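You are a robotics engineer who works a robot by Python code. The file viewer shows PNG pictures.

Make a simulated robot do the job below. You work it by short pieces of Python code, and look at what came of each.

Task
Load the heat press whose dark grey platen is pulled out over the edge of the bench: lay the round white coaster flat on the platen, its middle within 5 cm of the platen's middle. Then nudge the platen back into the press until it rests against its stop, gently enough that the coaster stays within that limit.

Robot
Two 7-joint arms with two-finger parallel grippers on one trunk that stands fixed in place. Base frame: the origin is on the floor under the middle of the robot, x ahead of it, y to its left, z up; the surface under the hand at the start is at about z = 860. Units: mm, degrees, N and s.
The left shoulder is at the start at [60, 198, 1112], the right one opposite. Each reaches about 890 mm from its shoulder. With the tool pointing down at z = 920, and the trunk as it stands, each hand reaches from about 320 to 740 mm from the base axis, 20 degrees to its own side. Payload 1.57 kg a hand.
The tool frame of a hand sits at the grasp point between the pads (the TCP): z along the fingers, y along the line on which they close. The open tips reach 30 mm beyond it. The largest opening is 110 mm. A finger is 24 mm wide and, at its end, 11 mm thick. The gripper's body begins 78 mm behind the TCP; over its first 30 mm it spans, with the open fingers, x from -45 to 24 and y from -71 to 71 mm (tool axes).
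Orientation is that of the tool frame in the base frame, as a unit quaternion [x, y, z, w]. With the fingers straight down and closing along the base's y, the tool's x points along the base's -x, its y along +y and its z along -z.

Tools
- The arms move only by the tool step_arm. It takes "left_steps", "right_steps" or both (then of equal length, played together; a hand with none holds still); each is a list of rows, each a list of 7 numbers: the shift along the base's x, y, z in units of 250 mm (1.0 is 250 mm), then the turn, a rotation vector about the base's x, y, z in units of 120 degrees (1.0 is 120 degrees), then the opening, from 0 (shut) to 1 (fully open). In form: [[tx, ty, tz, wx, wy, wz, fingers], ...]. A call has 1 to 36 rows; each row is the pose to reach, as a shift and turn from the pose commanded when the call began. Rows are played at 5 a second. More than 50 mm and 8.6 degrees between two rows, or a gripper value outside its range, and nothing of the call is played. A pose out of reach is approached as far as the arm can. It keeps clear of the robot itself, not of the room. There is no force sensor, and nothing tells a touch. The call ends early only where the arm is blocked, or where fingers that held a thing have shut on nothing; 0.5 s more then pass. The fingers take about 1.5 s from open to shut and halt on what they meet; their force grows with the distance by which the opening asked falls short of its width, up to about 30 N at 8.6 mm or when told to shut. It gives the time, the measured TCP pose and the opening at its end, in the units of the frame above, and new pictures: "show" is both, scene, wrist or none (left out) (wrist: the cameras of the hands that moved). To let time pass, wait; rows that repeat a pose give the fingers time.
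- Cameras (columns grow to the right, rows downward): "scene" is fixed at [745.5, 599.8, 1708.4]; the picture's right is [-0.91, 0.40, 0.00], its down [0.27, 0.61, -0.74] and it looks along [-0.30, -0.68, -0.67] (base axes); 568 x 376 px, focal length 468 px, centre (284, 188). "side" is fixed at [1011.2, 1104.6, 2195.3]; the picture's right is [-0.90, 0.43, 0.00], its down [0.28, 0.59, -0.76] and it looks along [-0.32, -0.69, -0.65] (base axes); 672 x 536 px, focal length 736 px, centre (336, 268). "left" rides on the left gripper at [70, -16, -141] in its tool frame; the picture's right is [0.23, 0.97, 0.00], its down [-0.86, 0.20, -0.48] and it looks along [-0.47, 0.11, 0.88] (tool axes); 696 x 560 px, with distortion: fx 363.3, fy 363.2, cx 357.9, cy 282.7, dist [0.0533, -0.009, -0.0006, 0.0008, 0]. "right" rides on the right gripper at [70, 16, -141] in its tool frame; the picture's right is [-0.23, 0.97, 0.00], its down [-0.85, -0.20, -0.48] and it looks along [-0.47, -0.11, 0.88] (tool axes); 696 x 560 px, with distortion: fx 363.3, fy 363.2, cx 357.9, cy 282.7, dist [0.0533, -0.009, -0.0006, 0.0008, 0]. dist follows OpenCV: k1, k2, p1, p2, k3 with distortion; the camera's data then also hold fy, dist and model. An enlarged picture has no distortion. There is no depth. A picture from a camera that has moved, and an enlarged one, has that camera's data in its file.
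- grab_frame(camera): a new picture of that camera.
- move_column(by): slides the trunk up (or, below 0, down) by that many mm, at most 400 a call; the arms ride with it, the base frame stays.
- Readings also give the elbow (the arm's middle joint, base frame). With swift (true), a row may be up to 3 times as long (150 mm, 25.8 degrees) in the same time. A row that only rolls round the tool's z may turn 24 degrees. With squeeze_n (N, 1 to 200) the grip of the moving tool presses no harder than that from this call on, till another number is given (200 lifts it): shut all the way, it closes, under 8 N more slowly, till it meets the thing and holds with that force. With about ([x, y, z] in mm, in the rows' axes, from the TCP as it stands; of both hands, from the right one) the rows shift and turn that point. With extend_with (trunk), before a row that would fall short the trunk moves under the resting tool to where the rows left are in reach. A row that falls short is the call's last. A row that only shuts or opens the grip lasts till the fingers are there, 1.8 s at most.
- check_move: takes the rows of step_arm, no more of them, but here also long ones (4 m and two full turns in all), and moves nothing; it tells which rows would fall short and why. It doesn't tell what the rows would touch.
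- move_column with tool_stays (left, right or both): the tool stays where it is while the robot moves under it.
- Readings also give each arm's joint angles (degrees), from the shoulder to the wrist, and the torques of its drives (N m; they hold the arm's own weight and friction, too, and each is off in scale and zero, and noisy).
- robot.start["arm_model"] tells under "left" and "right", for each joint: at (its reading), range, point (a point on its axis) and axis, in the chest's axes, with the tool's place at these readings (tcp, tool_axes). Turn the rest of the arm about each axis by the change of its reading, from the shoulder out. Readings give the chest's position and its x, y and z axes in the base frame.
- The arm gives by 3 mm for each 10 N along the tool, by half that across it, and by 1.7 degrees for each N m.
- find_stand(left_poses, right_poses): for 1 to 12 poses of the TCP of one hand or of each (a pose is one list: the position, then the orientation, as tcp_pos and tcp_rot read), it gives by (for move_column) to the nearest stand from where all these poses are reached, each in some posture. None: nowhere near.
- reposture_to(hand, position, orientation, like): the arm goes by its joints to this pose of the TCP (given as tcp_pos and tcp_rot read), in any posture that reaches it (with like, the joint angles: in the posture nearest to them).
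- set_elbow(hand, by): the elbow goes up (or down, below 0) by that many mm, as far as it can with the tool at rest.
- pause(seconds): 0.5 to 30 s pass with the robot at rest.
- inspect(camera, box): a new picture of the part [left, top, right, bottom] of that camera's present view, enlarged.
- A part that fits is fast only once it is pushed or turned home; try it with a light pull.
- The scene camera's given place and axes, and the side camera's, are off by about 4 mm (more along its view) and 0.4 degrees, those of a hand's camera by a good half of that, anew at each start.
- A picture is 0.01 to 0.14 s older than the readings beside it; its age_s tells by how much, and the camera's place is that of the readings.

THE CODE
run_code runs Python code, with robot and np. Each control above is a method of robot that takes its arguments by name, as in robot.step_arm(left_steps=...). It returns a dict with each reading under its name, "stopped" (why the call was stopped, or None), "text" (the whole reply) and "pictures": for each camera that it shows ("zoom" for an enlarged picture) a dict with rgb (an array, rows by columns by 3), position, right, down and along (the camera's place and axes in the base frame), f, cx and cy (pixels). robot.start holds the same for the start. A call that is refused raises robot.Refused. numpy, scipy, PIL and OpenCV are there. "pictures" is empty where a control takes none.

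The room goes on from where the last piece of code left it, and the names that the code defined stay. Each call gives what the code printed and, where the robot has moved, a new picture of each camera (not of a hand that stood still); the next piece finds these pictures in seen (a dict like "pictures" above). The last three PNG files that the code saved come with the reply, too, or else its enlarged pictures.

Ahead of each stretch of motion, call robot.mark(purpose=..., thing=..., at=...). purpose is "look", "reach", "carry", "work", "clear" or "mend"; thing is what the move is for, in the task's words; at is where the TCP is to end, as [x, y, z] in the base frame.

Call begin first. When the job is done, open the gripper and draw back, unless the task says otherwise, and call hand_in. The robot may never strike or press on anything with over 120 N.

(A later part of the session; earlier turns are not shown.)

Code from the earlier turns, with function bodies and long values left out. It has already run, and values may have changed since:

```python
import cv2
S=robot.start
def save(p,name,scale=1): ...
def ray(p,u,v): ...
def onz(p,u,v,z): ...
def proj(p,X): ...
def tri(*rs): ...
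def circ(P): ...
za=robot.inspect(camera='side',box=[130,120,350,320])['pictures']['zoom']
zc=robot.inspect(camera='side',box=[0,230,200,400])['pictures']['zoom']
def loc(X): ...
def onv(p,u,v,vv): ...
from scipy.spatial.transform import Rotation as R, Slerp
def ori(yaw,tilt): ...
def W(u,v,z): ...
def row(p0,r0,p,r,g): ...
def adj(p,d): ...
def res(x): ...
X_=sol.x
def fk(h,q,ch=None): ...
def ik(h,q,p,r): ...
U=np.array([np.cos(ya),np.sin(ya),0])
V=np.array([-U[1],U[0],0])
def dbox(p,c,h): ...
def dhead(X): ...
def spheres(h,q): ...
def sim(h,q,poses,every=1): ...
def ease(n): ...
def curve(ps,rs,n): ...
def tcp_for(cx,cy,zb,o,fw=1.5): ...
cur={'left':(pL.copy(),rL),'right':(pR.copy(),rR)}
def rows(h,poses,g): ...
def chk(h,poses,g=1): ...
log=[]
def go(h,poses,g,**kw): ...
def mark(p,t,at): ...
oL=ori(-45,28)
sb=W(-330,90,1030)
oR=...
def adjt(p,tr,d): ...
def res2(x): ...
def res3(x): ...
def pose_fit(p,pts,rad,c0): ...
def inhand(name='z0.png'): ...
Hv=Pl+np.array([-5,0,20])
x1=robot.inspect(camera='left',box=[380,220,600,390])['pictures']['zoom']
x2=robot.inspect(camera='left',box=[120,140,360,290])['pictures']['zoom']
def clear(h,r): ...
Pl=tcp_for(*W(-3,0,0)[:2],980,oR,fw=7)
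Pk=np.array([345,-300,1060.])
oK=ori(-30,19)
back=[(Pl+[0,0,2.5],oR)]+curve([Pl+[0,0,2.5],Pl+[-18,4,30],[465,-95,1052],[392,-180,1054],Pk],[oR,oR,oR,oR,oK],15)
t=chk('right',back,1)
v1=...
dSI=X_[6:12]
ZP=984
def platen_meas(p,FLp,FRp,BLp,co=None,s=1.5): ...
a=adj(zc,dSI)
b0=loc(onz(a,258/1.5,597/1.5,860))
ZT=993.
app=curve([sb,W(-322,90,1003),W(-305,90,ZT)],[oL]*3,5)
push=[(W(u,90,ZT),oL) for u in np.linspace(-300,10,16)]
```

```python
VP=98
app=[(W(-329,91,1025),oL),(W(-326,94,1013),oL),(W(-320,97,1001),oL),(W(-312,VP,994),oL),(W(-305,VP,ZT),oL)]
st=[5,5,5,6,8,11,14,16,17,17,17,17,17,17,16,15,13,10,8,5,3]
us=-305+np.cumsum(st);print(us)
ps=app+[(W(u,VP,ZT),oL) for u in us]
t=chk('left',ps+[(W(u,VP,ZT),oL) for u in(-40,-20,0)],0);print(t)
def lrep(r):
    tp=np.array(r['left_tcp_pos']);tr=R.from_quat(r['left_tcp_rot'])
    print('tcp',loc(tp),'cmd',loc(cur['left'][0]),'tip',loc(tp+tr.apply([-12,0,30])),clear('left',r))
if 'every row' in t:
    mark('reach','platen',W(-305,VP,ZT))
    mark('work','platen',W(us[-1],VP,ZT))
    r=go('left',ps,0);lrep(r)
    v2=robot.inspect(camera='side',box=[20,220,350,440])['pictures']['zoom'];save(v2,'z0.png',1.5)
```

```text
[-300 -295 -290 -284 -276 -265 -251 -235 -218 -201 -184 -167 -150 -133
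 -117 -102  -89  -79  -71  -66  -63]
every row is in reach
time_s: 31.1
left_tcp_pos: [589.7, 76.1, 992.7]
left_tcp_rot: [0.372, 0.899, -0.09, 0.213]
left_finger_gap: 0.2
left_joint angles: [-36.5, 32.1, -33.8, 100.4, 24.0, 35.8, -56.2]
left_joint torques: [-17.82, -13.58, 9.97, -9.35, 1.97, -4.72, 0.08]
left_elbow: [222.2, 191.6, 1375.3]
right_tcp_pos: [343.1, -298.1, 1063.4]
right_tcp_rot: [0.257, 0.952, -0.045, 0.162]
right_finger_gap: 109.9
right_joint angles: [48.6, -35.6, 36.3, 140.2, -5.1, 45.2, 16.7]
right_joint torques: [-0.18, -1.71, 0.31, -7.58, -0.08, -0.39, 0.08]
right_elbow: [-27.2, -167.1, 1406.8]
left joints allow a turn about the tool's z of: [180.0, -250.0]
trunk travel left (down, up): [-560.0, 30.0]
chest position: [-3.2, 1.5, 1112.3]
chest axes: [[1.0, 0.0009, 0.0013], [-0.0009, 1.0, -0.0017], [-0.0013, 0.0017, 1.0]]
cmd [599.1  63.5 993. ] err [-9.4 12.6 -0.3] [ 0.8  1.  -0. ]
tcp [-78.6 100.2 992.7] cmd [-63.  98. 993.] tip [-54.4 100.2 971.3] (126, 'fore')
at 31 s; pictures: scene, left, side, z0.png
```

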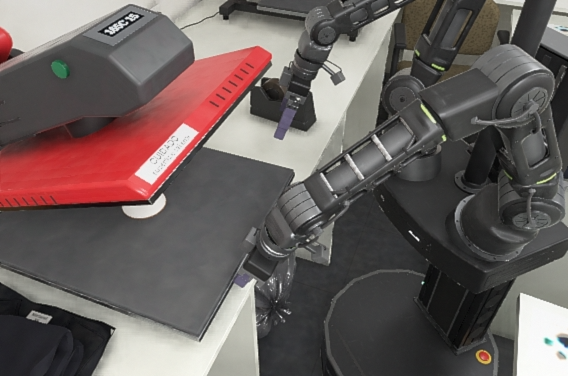

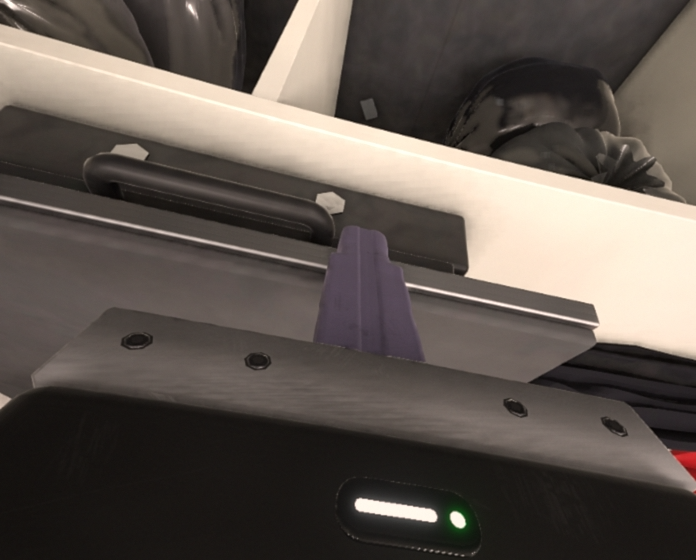

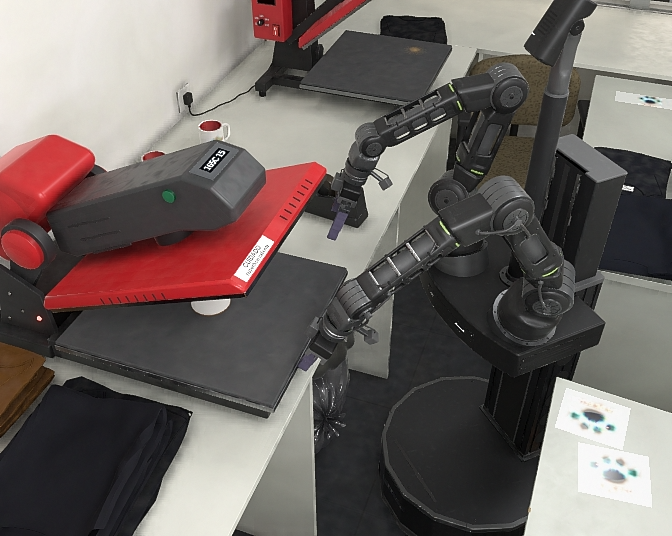

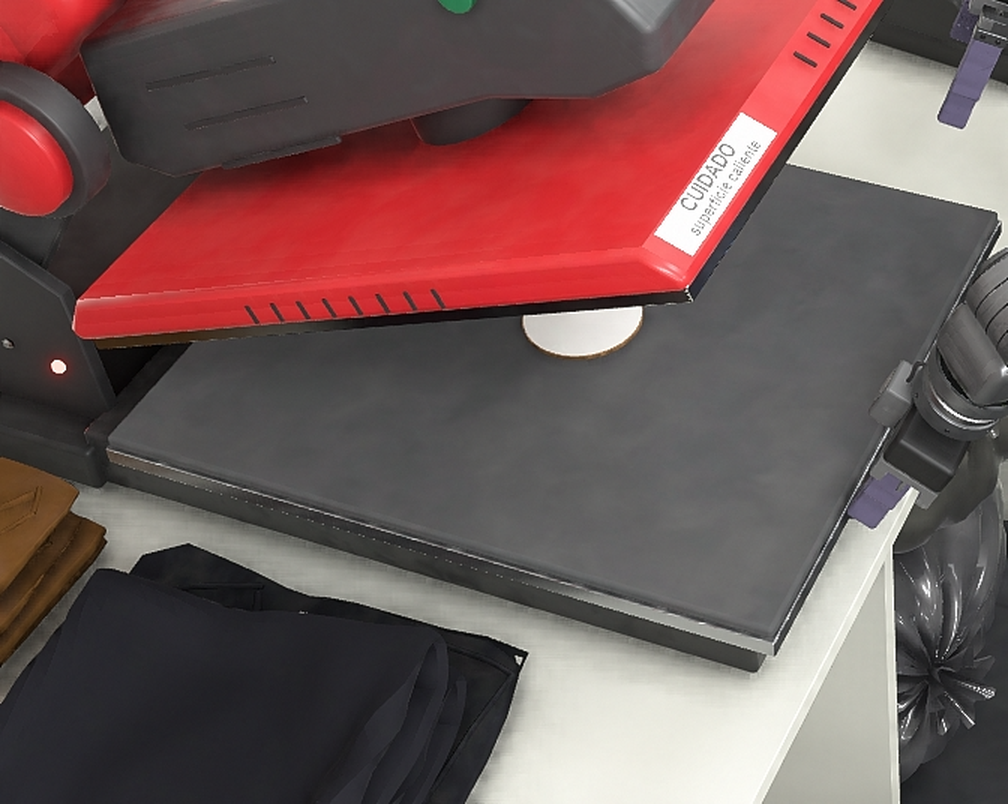

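```python
R5=log[-1]
print(platen_meas(v2,(773,640),(996,213),(109,440),(583,318)))
# gravity model from free poses of both arms
def gmat(h,q):
    P,A,tp,tr=fk(h,q);g=np.array([0,0,-9.81])
    pts=[((P[1]+P[3])/2,3),(P[3],3),((P[4]+P[5])/2,5),(P[5],5),(tp+tr.apply([0,0,-130]),7)]
    M=np.zeros((7,len(pts)))
    for k,(c,n) in enumerate(pts):
        for i in range(n):M[i,k]=-A[i]@np.cross((c-P[i])/1000,g)
    return M
free=[('left',S),('right',S),('left',log[0]),('right',log[1]),('right',log[4]),('right',log[5]),('right',log[6]),('right',log[-1]),('left',log[5])]
Mx=np.vstack([gmat(h,r[h+'_joint angles']) for h,r in free]);tx=np.concatenate([r[h+'_joint torques'] for h,r in free])
mass=np.linalg.lstsq(Mx,tx,rcond=1e-3)[0];print(mass,np.abs(Mx@mass-tx).max())
def force(h,r):
    q=r[h+'_joint angles'];P,A,tp,tr=fk(h,q);c=tp+tr.apply([-12,0,30])
    J=np.cross(A,(c-P)/1000);d=np.array(r[h+'_joint torques'])-gmat(h,q)@mass
    F=np.linalg.lstsq(J,d,rcond=None)[0];return np.array([F@U,F@V,F[2]]),J@F-d
print(force('left',R5),force('right',log[3]))
k1=robot.inspect(camera='side',box=[20,295,130,380])['pictures']['zoom'];save((255*(k1['rgb']/255.)**.55).astype(np.uint8),'z0.png',1.3)
k2=robot.inspect(camera='left',box=[0,80,360,330])['pictures']['zoom'];save(k2,'z1.png',1.3)
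k3=robot.inspect(camera='side',box=[235,370,305,430])['pictures']['zoom'];save(k3,'z2.png')
k4=robot.inspect(camera='scene',box=[165,300,235,355])['pictures']['zoom']
```

```text
{'FL': array([-53.9, 241.3, 983. ]), 'FR': array([ -48.6, -236.3,  983. ]), 'BL': array([488.2, 235.9, 983. ]), 'co': array([213.5,   1.2, 988.5])}
[ 0.5  0.9  5.3 -2.3  0.9] 2.3698350806025683
(array([20.9, -8.7,  1.9]), array([ 2.4,  0.7,  1.2, -2.3,  1.5,  3.5, -0.2])) (array([ 2.3,  2.8, -9.3]), array([-0.6, -0.3, -0.6, -0. ,  0.1, -0.1, -0.1]))
at 31 s; pictures: z0.png, z1.png, z2.png
```

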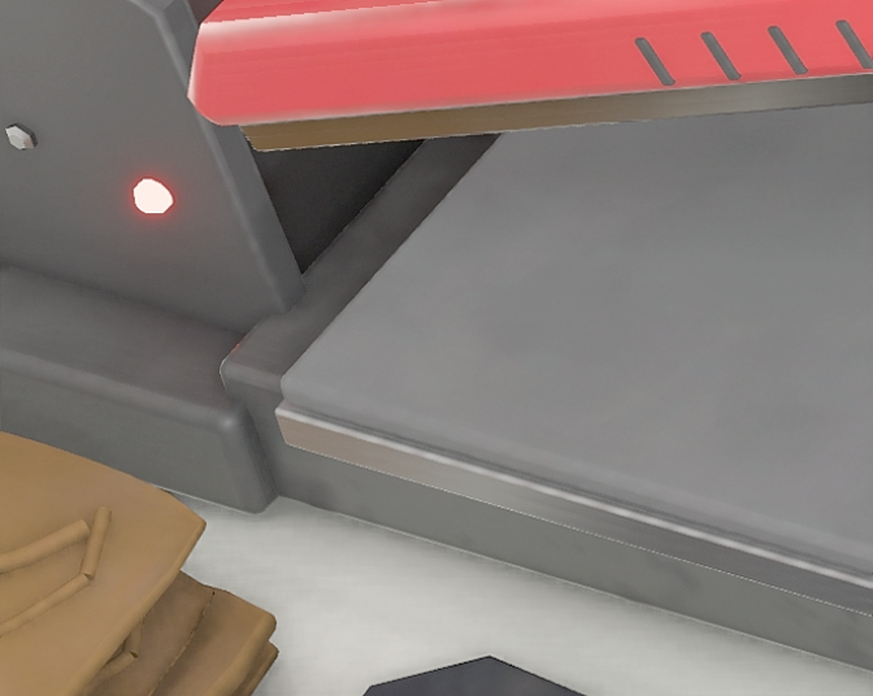

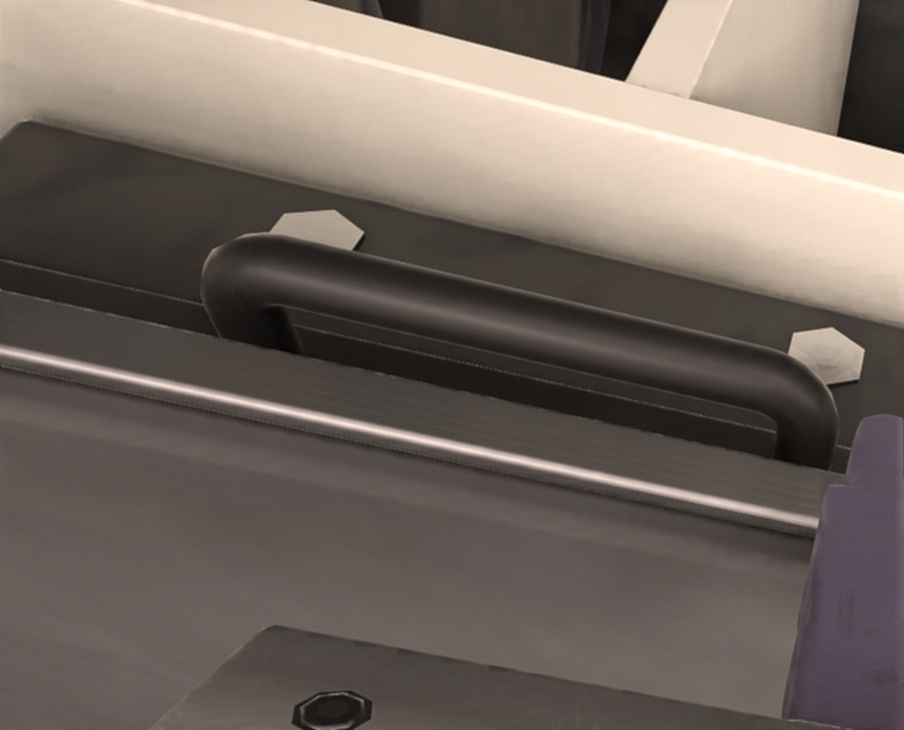

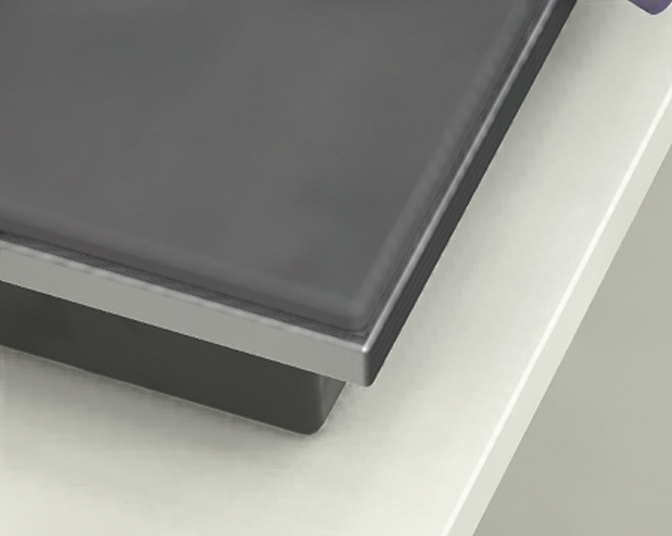

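```python
mark('work','platen',W(-55,VP,ZT))
r=go('left',[(W(u,VP,ZT),oL) for u in(-61,-58,-55)],0);lrep(r);print(force('left',r))
k5=robot.inspect(camera='side',box=[235,370,305,430])['pictures']['zoom']
save(np.hstack([k3['rgb'],k5['rgb']]),'z0.png')
def shift(a,b,box=(320,280,420,400)):
    g=lambda z:cv2.cvtColor(z['rgb'],cv2.COLOR_RGB2GRAY)
    T=g(a)[box[1]:box[3],box[0]:box[2]];m=cv2.matchTemplate(g(b),T,cv2.TM_CCOEFF_NORMED);_,s,_,l=cv2.minMaxLoc(m)
    return (l[0]-box[0],l[1]-box[1]),round(s,2),loc(onz(b,l[0],l[1],975))-loc(onz(a,box[0],box[1],975))
print(shift(k3,k5),shift(k3,k5,(260,400,340,450)))
```

```text
time_s: 31.9
left_tcp_pos: [589.9, 75.9, 993.1]
left_tcp_rot: [0.373, 0.9, -0.089, 0.206]
left_finger_gap: 0.2
left_joint angles: [-36.8, 33.0, -34.2, 99.1, 23.4, 37.0, -55.1]
left_joint torques: [-23.13, -13.39, 15.23, -12.07, 3.09, -7.74, 0.13]
left_elbow: [225.9, 188.1, 1373.9]
right_tcp_pos: [341.0, -297.8, 1063.1]
right_tcp_rot: [0.256, 0.952, -0.045, 0.162]
right_finger_gap: 109.9
right_joint angles: [48.6, -35.5, 36.2, 140.2, -5.1, 45.1, 16.6]
right_joint torques: [-0.17, -1.73, 0.45, -7.64, -0.13, -0.42, 0.07]
right_elbow: [-25.1, -168.3, 1409.5]
left joints allow a turn about the tool's z of: [180.0, -250.0]
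trunk travel left (down, up): [-560.0, 30.0]
chest position: [-1.9, 2.9, 1111.4]
chest axes: [[1.0, 0.0008, 0.0027], [-0.0008, 1.0, -0.0028], [-0.0027, 0.0028, 1.0]]
cmd [604.8  57.8 993. ] err [-14.9  18.1   0.1] [ 1.2  1.7 -0.1]
tcp [-78.3 100.2 993.1] cmd [-55.  98. 993.] tip [-54.4 100.1 971.4] (121, 'fore')
(array([ 36.8, -10. ,  -1.1]), array([ 2.7,  1.1,  1.1, -3.1,  2.3,  4.8, -0.2]))
((0, 0), 1.0, array([0., 0., 0.])) ((0, 0), 1.0, array([0., 0., 0.]))
at 32 s; pictures: scene, side, z0.png
```

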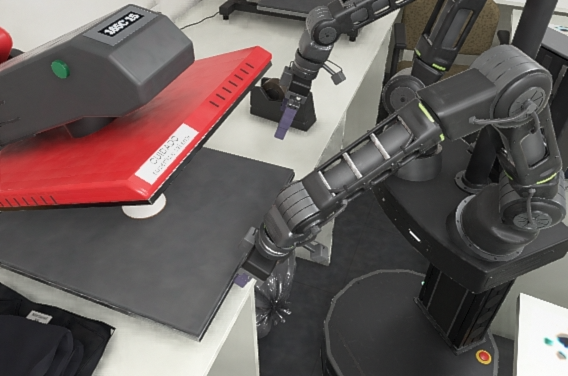

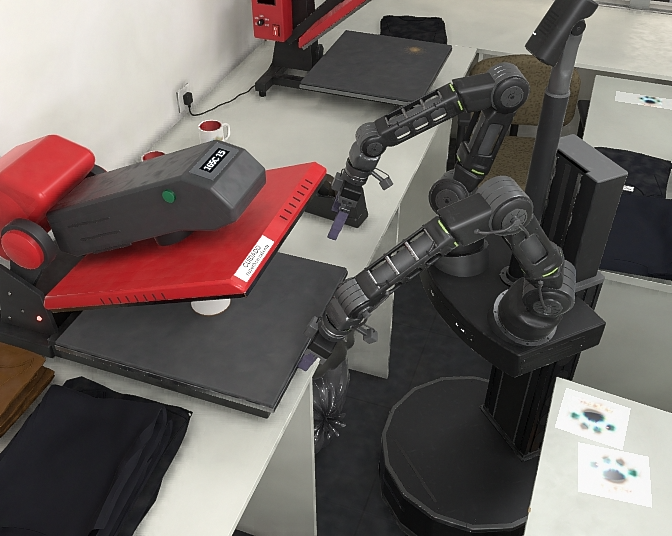

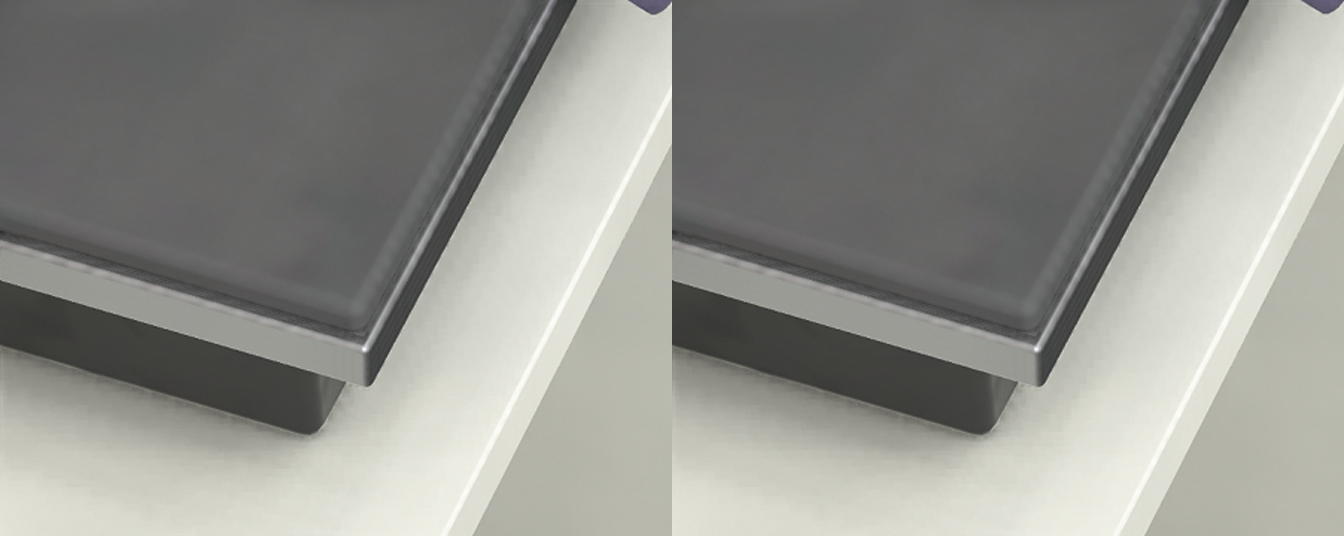

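```python
gam=lambda z,g=.55:(255*(z['rgb']/255.)**g).astype(np.uint8)
k6=robot.inspect(camera='left',box=[370,190,510,320])['pictures']['zoom'];save(gam(k6),'z0.png',1.2)
k7=robot.inspect(camera='side',box=[280,325,345,385])['pictures']['zoom'];save(k7,'z1.png')
k8=robot.grab_frame(camera='right')['pictures']['right'];save(k8,'z2.png')
for z in(918,928,938,948):print(z,'carriage corner, shifted by the travel',loc(onz(x1,208,113,z))+[217,0,0])
```

```text
918 carriage corner, shifted by the travel [-12.2 174.9 918. ]
928 carriage corner, shifted by the travel [-23.4 169.9 928. ]
938 carriage corner, shifted by the travel [-34.6 165.  938. ]
948 carriage corner, shifted by the travel [-45.8 160.  948. ]
at 32 s; pictures: z0.png, z1.png, z2.png
```

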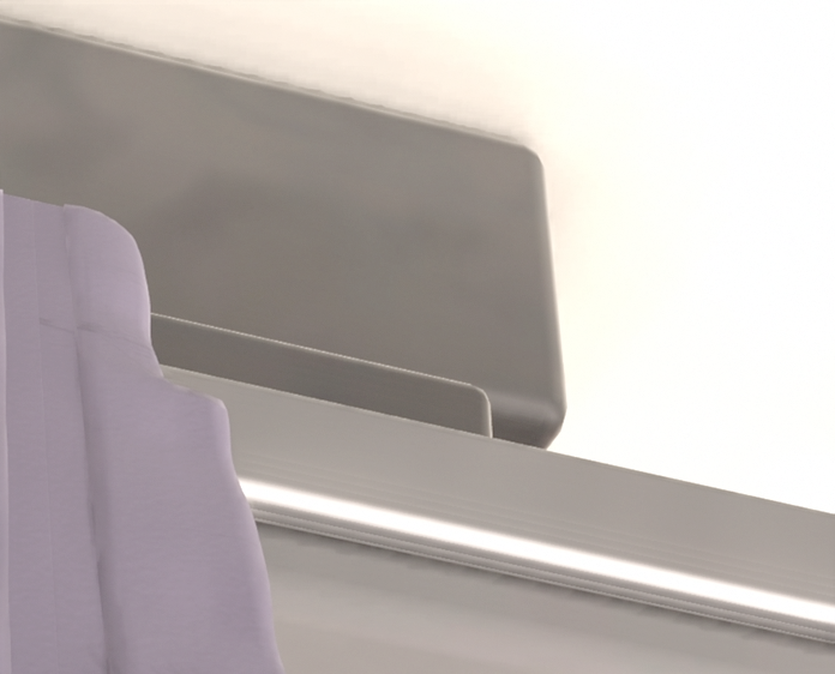

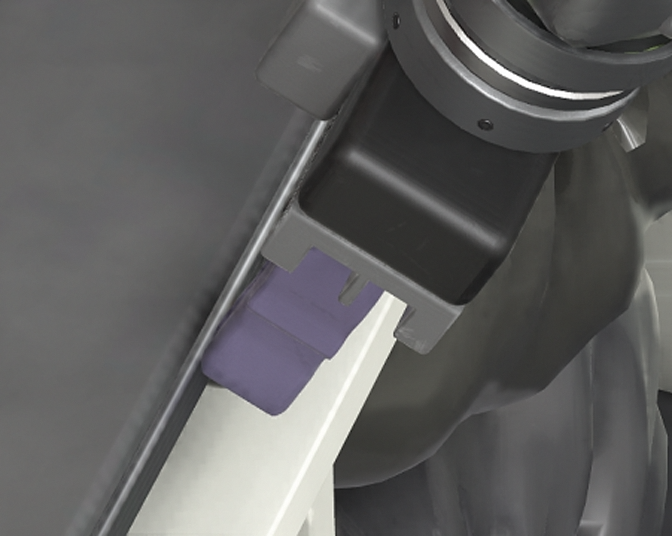

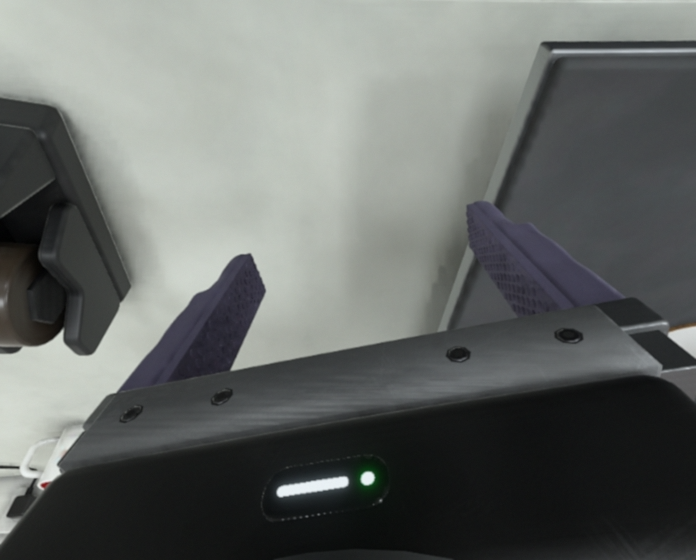

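```python
end=W(-205,VP+10,1055)
ps=[(W(u,VP,ZT),oL) for u in(-61,-70,-81,-96)]+[(W(-117,VP+1,998),oL),(W(-142,VP+3,1011),oL),(W(-167,VP+6,1028),oL),(W(-187,VP+8,1042),oL),(W(-200,VP+9.5,1051),oL),(end,oL)]
mark('clear','platen',end)
r=go('left',ps,[0,0,0,0,.15,.35,.55,.75,.9,1]);lrep(r)
k9=robot.inspect(camera='side',box=[235,370,305,430])['pictures']['zoom'];print(shift(k3,k9))
v3=robot.inspect(camera='side',box=[20,220,350,440])['pictures']['zoom'];save(v3,'z0.png',1.5)
```

```text
time_s: 34.4
left_tcp_pos: [505.6, 172.7, 1055.4]
left_tcp_rot: [0.369, 0.898, -0.093, 0.222]
left_finger_gap: 109.9
left_joint angles: [-40.5, 5.1, -41.7, 116.3, 6.3, 40.8, -52.8]
left_joint torques: [-4.85, -5.29, 3.39, -4.59, 0.27, -0.35, 0.06]
left_elbow: [115.7, 289.3, 1406.9]
right_tcp_pos: [345.2, -299.0, 1061.9]
right_tcp_rot: [0.256, 0.953, -0.044, 0.159]
right_finger_gap: 109.9
right_joint angles: [48.5, -35.6, 36.3, 140.2, -5.1, 45.2, 16.7]
right_joint torques: [-0.8, -2.64, 0.42, -7.17, -0.03, -0.36, 0.07]
right_elbow: [-27.6, -169.4, 1408.9]
left joints allow a turn about the tool's z of: [120.0, -270.0]
trunk travel left (down, up): [-560.0, 30.0]
chest position: [0.8, 0.2, 1112.2]
chest axes: [[1.0, 0.0, -0.0007], [0.0, 1.0, -0.0002], [0.0007, 0.0002, 1.0]]
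cmd [ 506.   171.1 1055. ] err [-0.4  1.6  0.4] [-0.   0.2  0.3]
tcp [-206.4  108.8 1055.4] cmd [-205.  108. 1055.] tip [-181.8  108.9 1034.5] (204, 'box')
((0, 0), 0.99, array([0., 0., 0.]))
at 34 s; pictures: scene, right, left, side, z0.png
```

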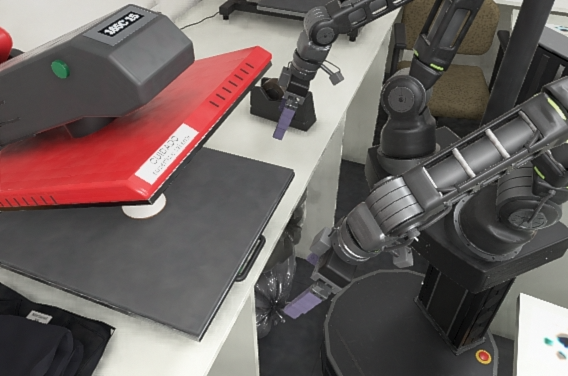

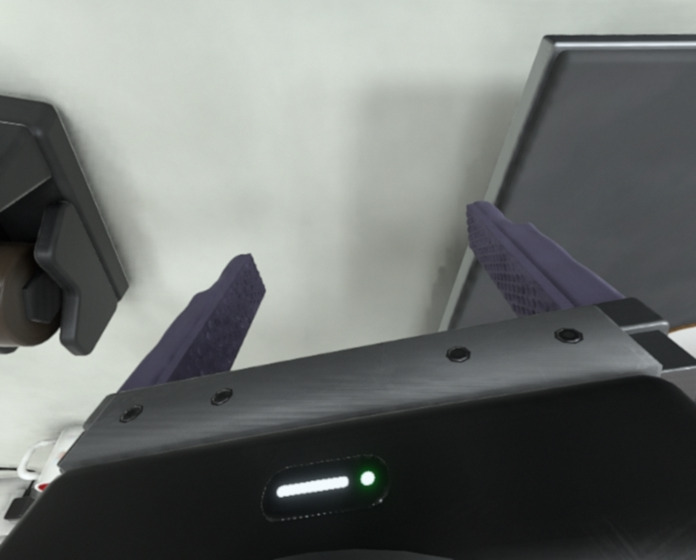

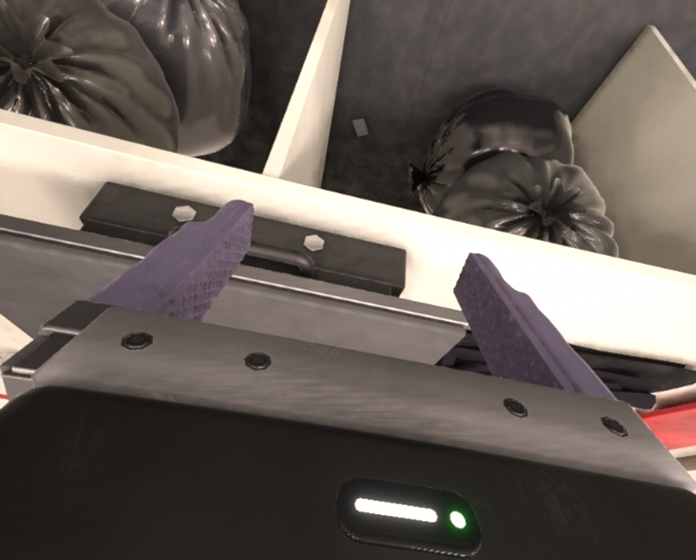

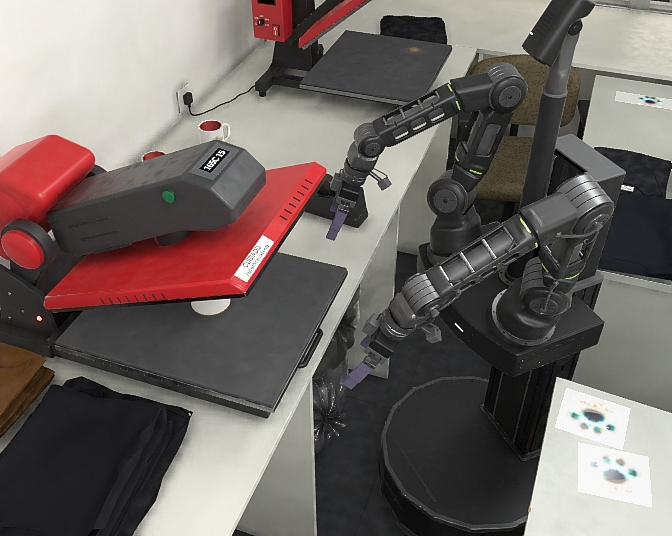

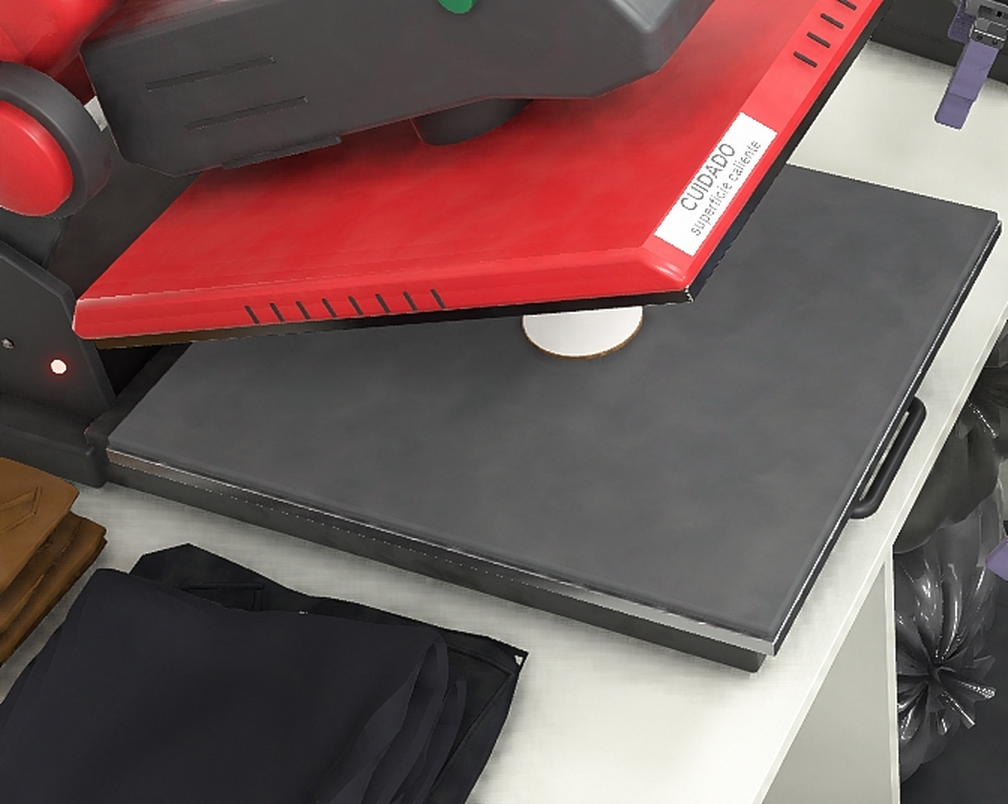

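Request:
hand_in()

```text
Handed in.
```

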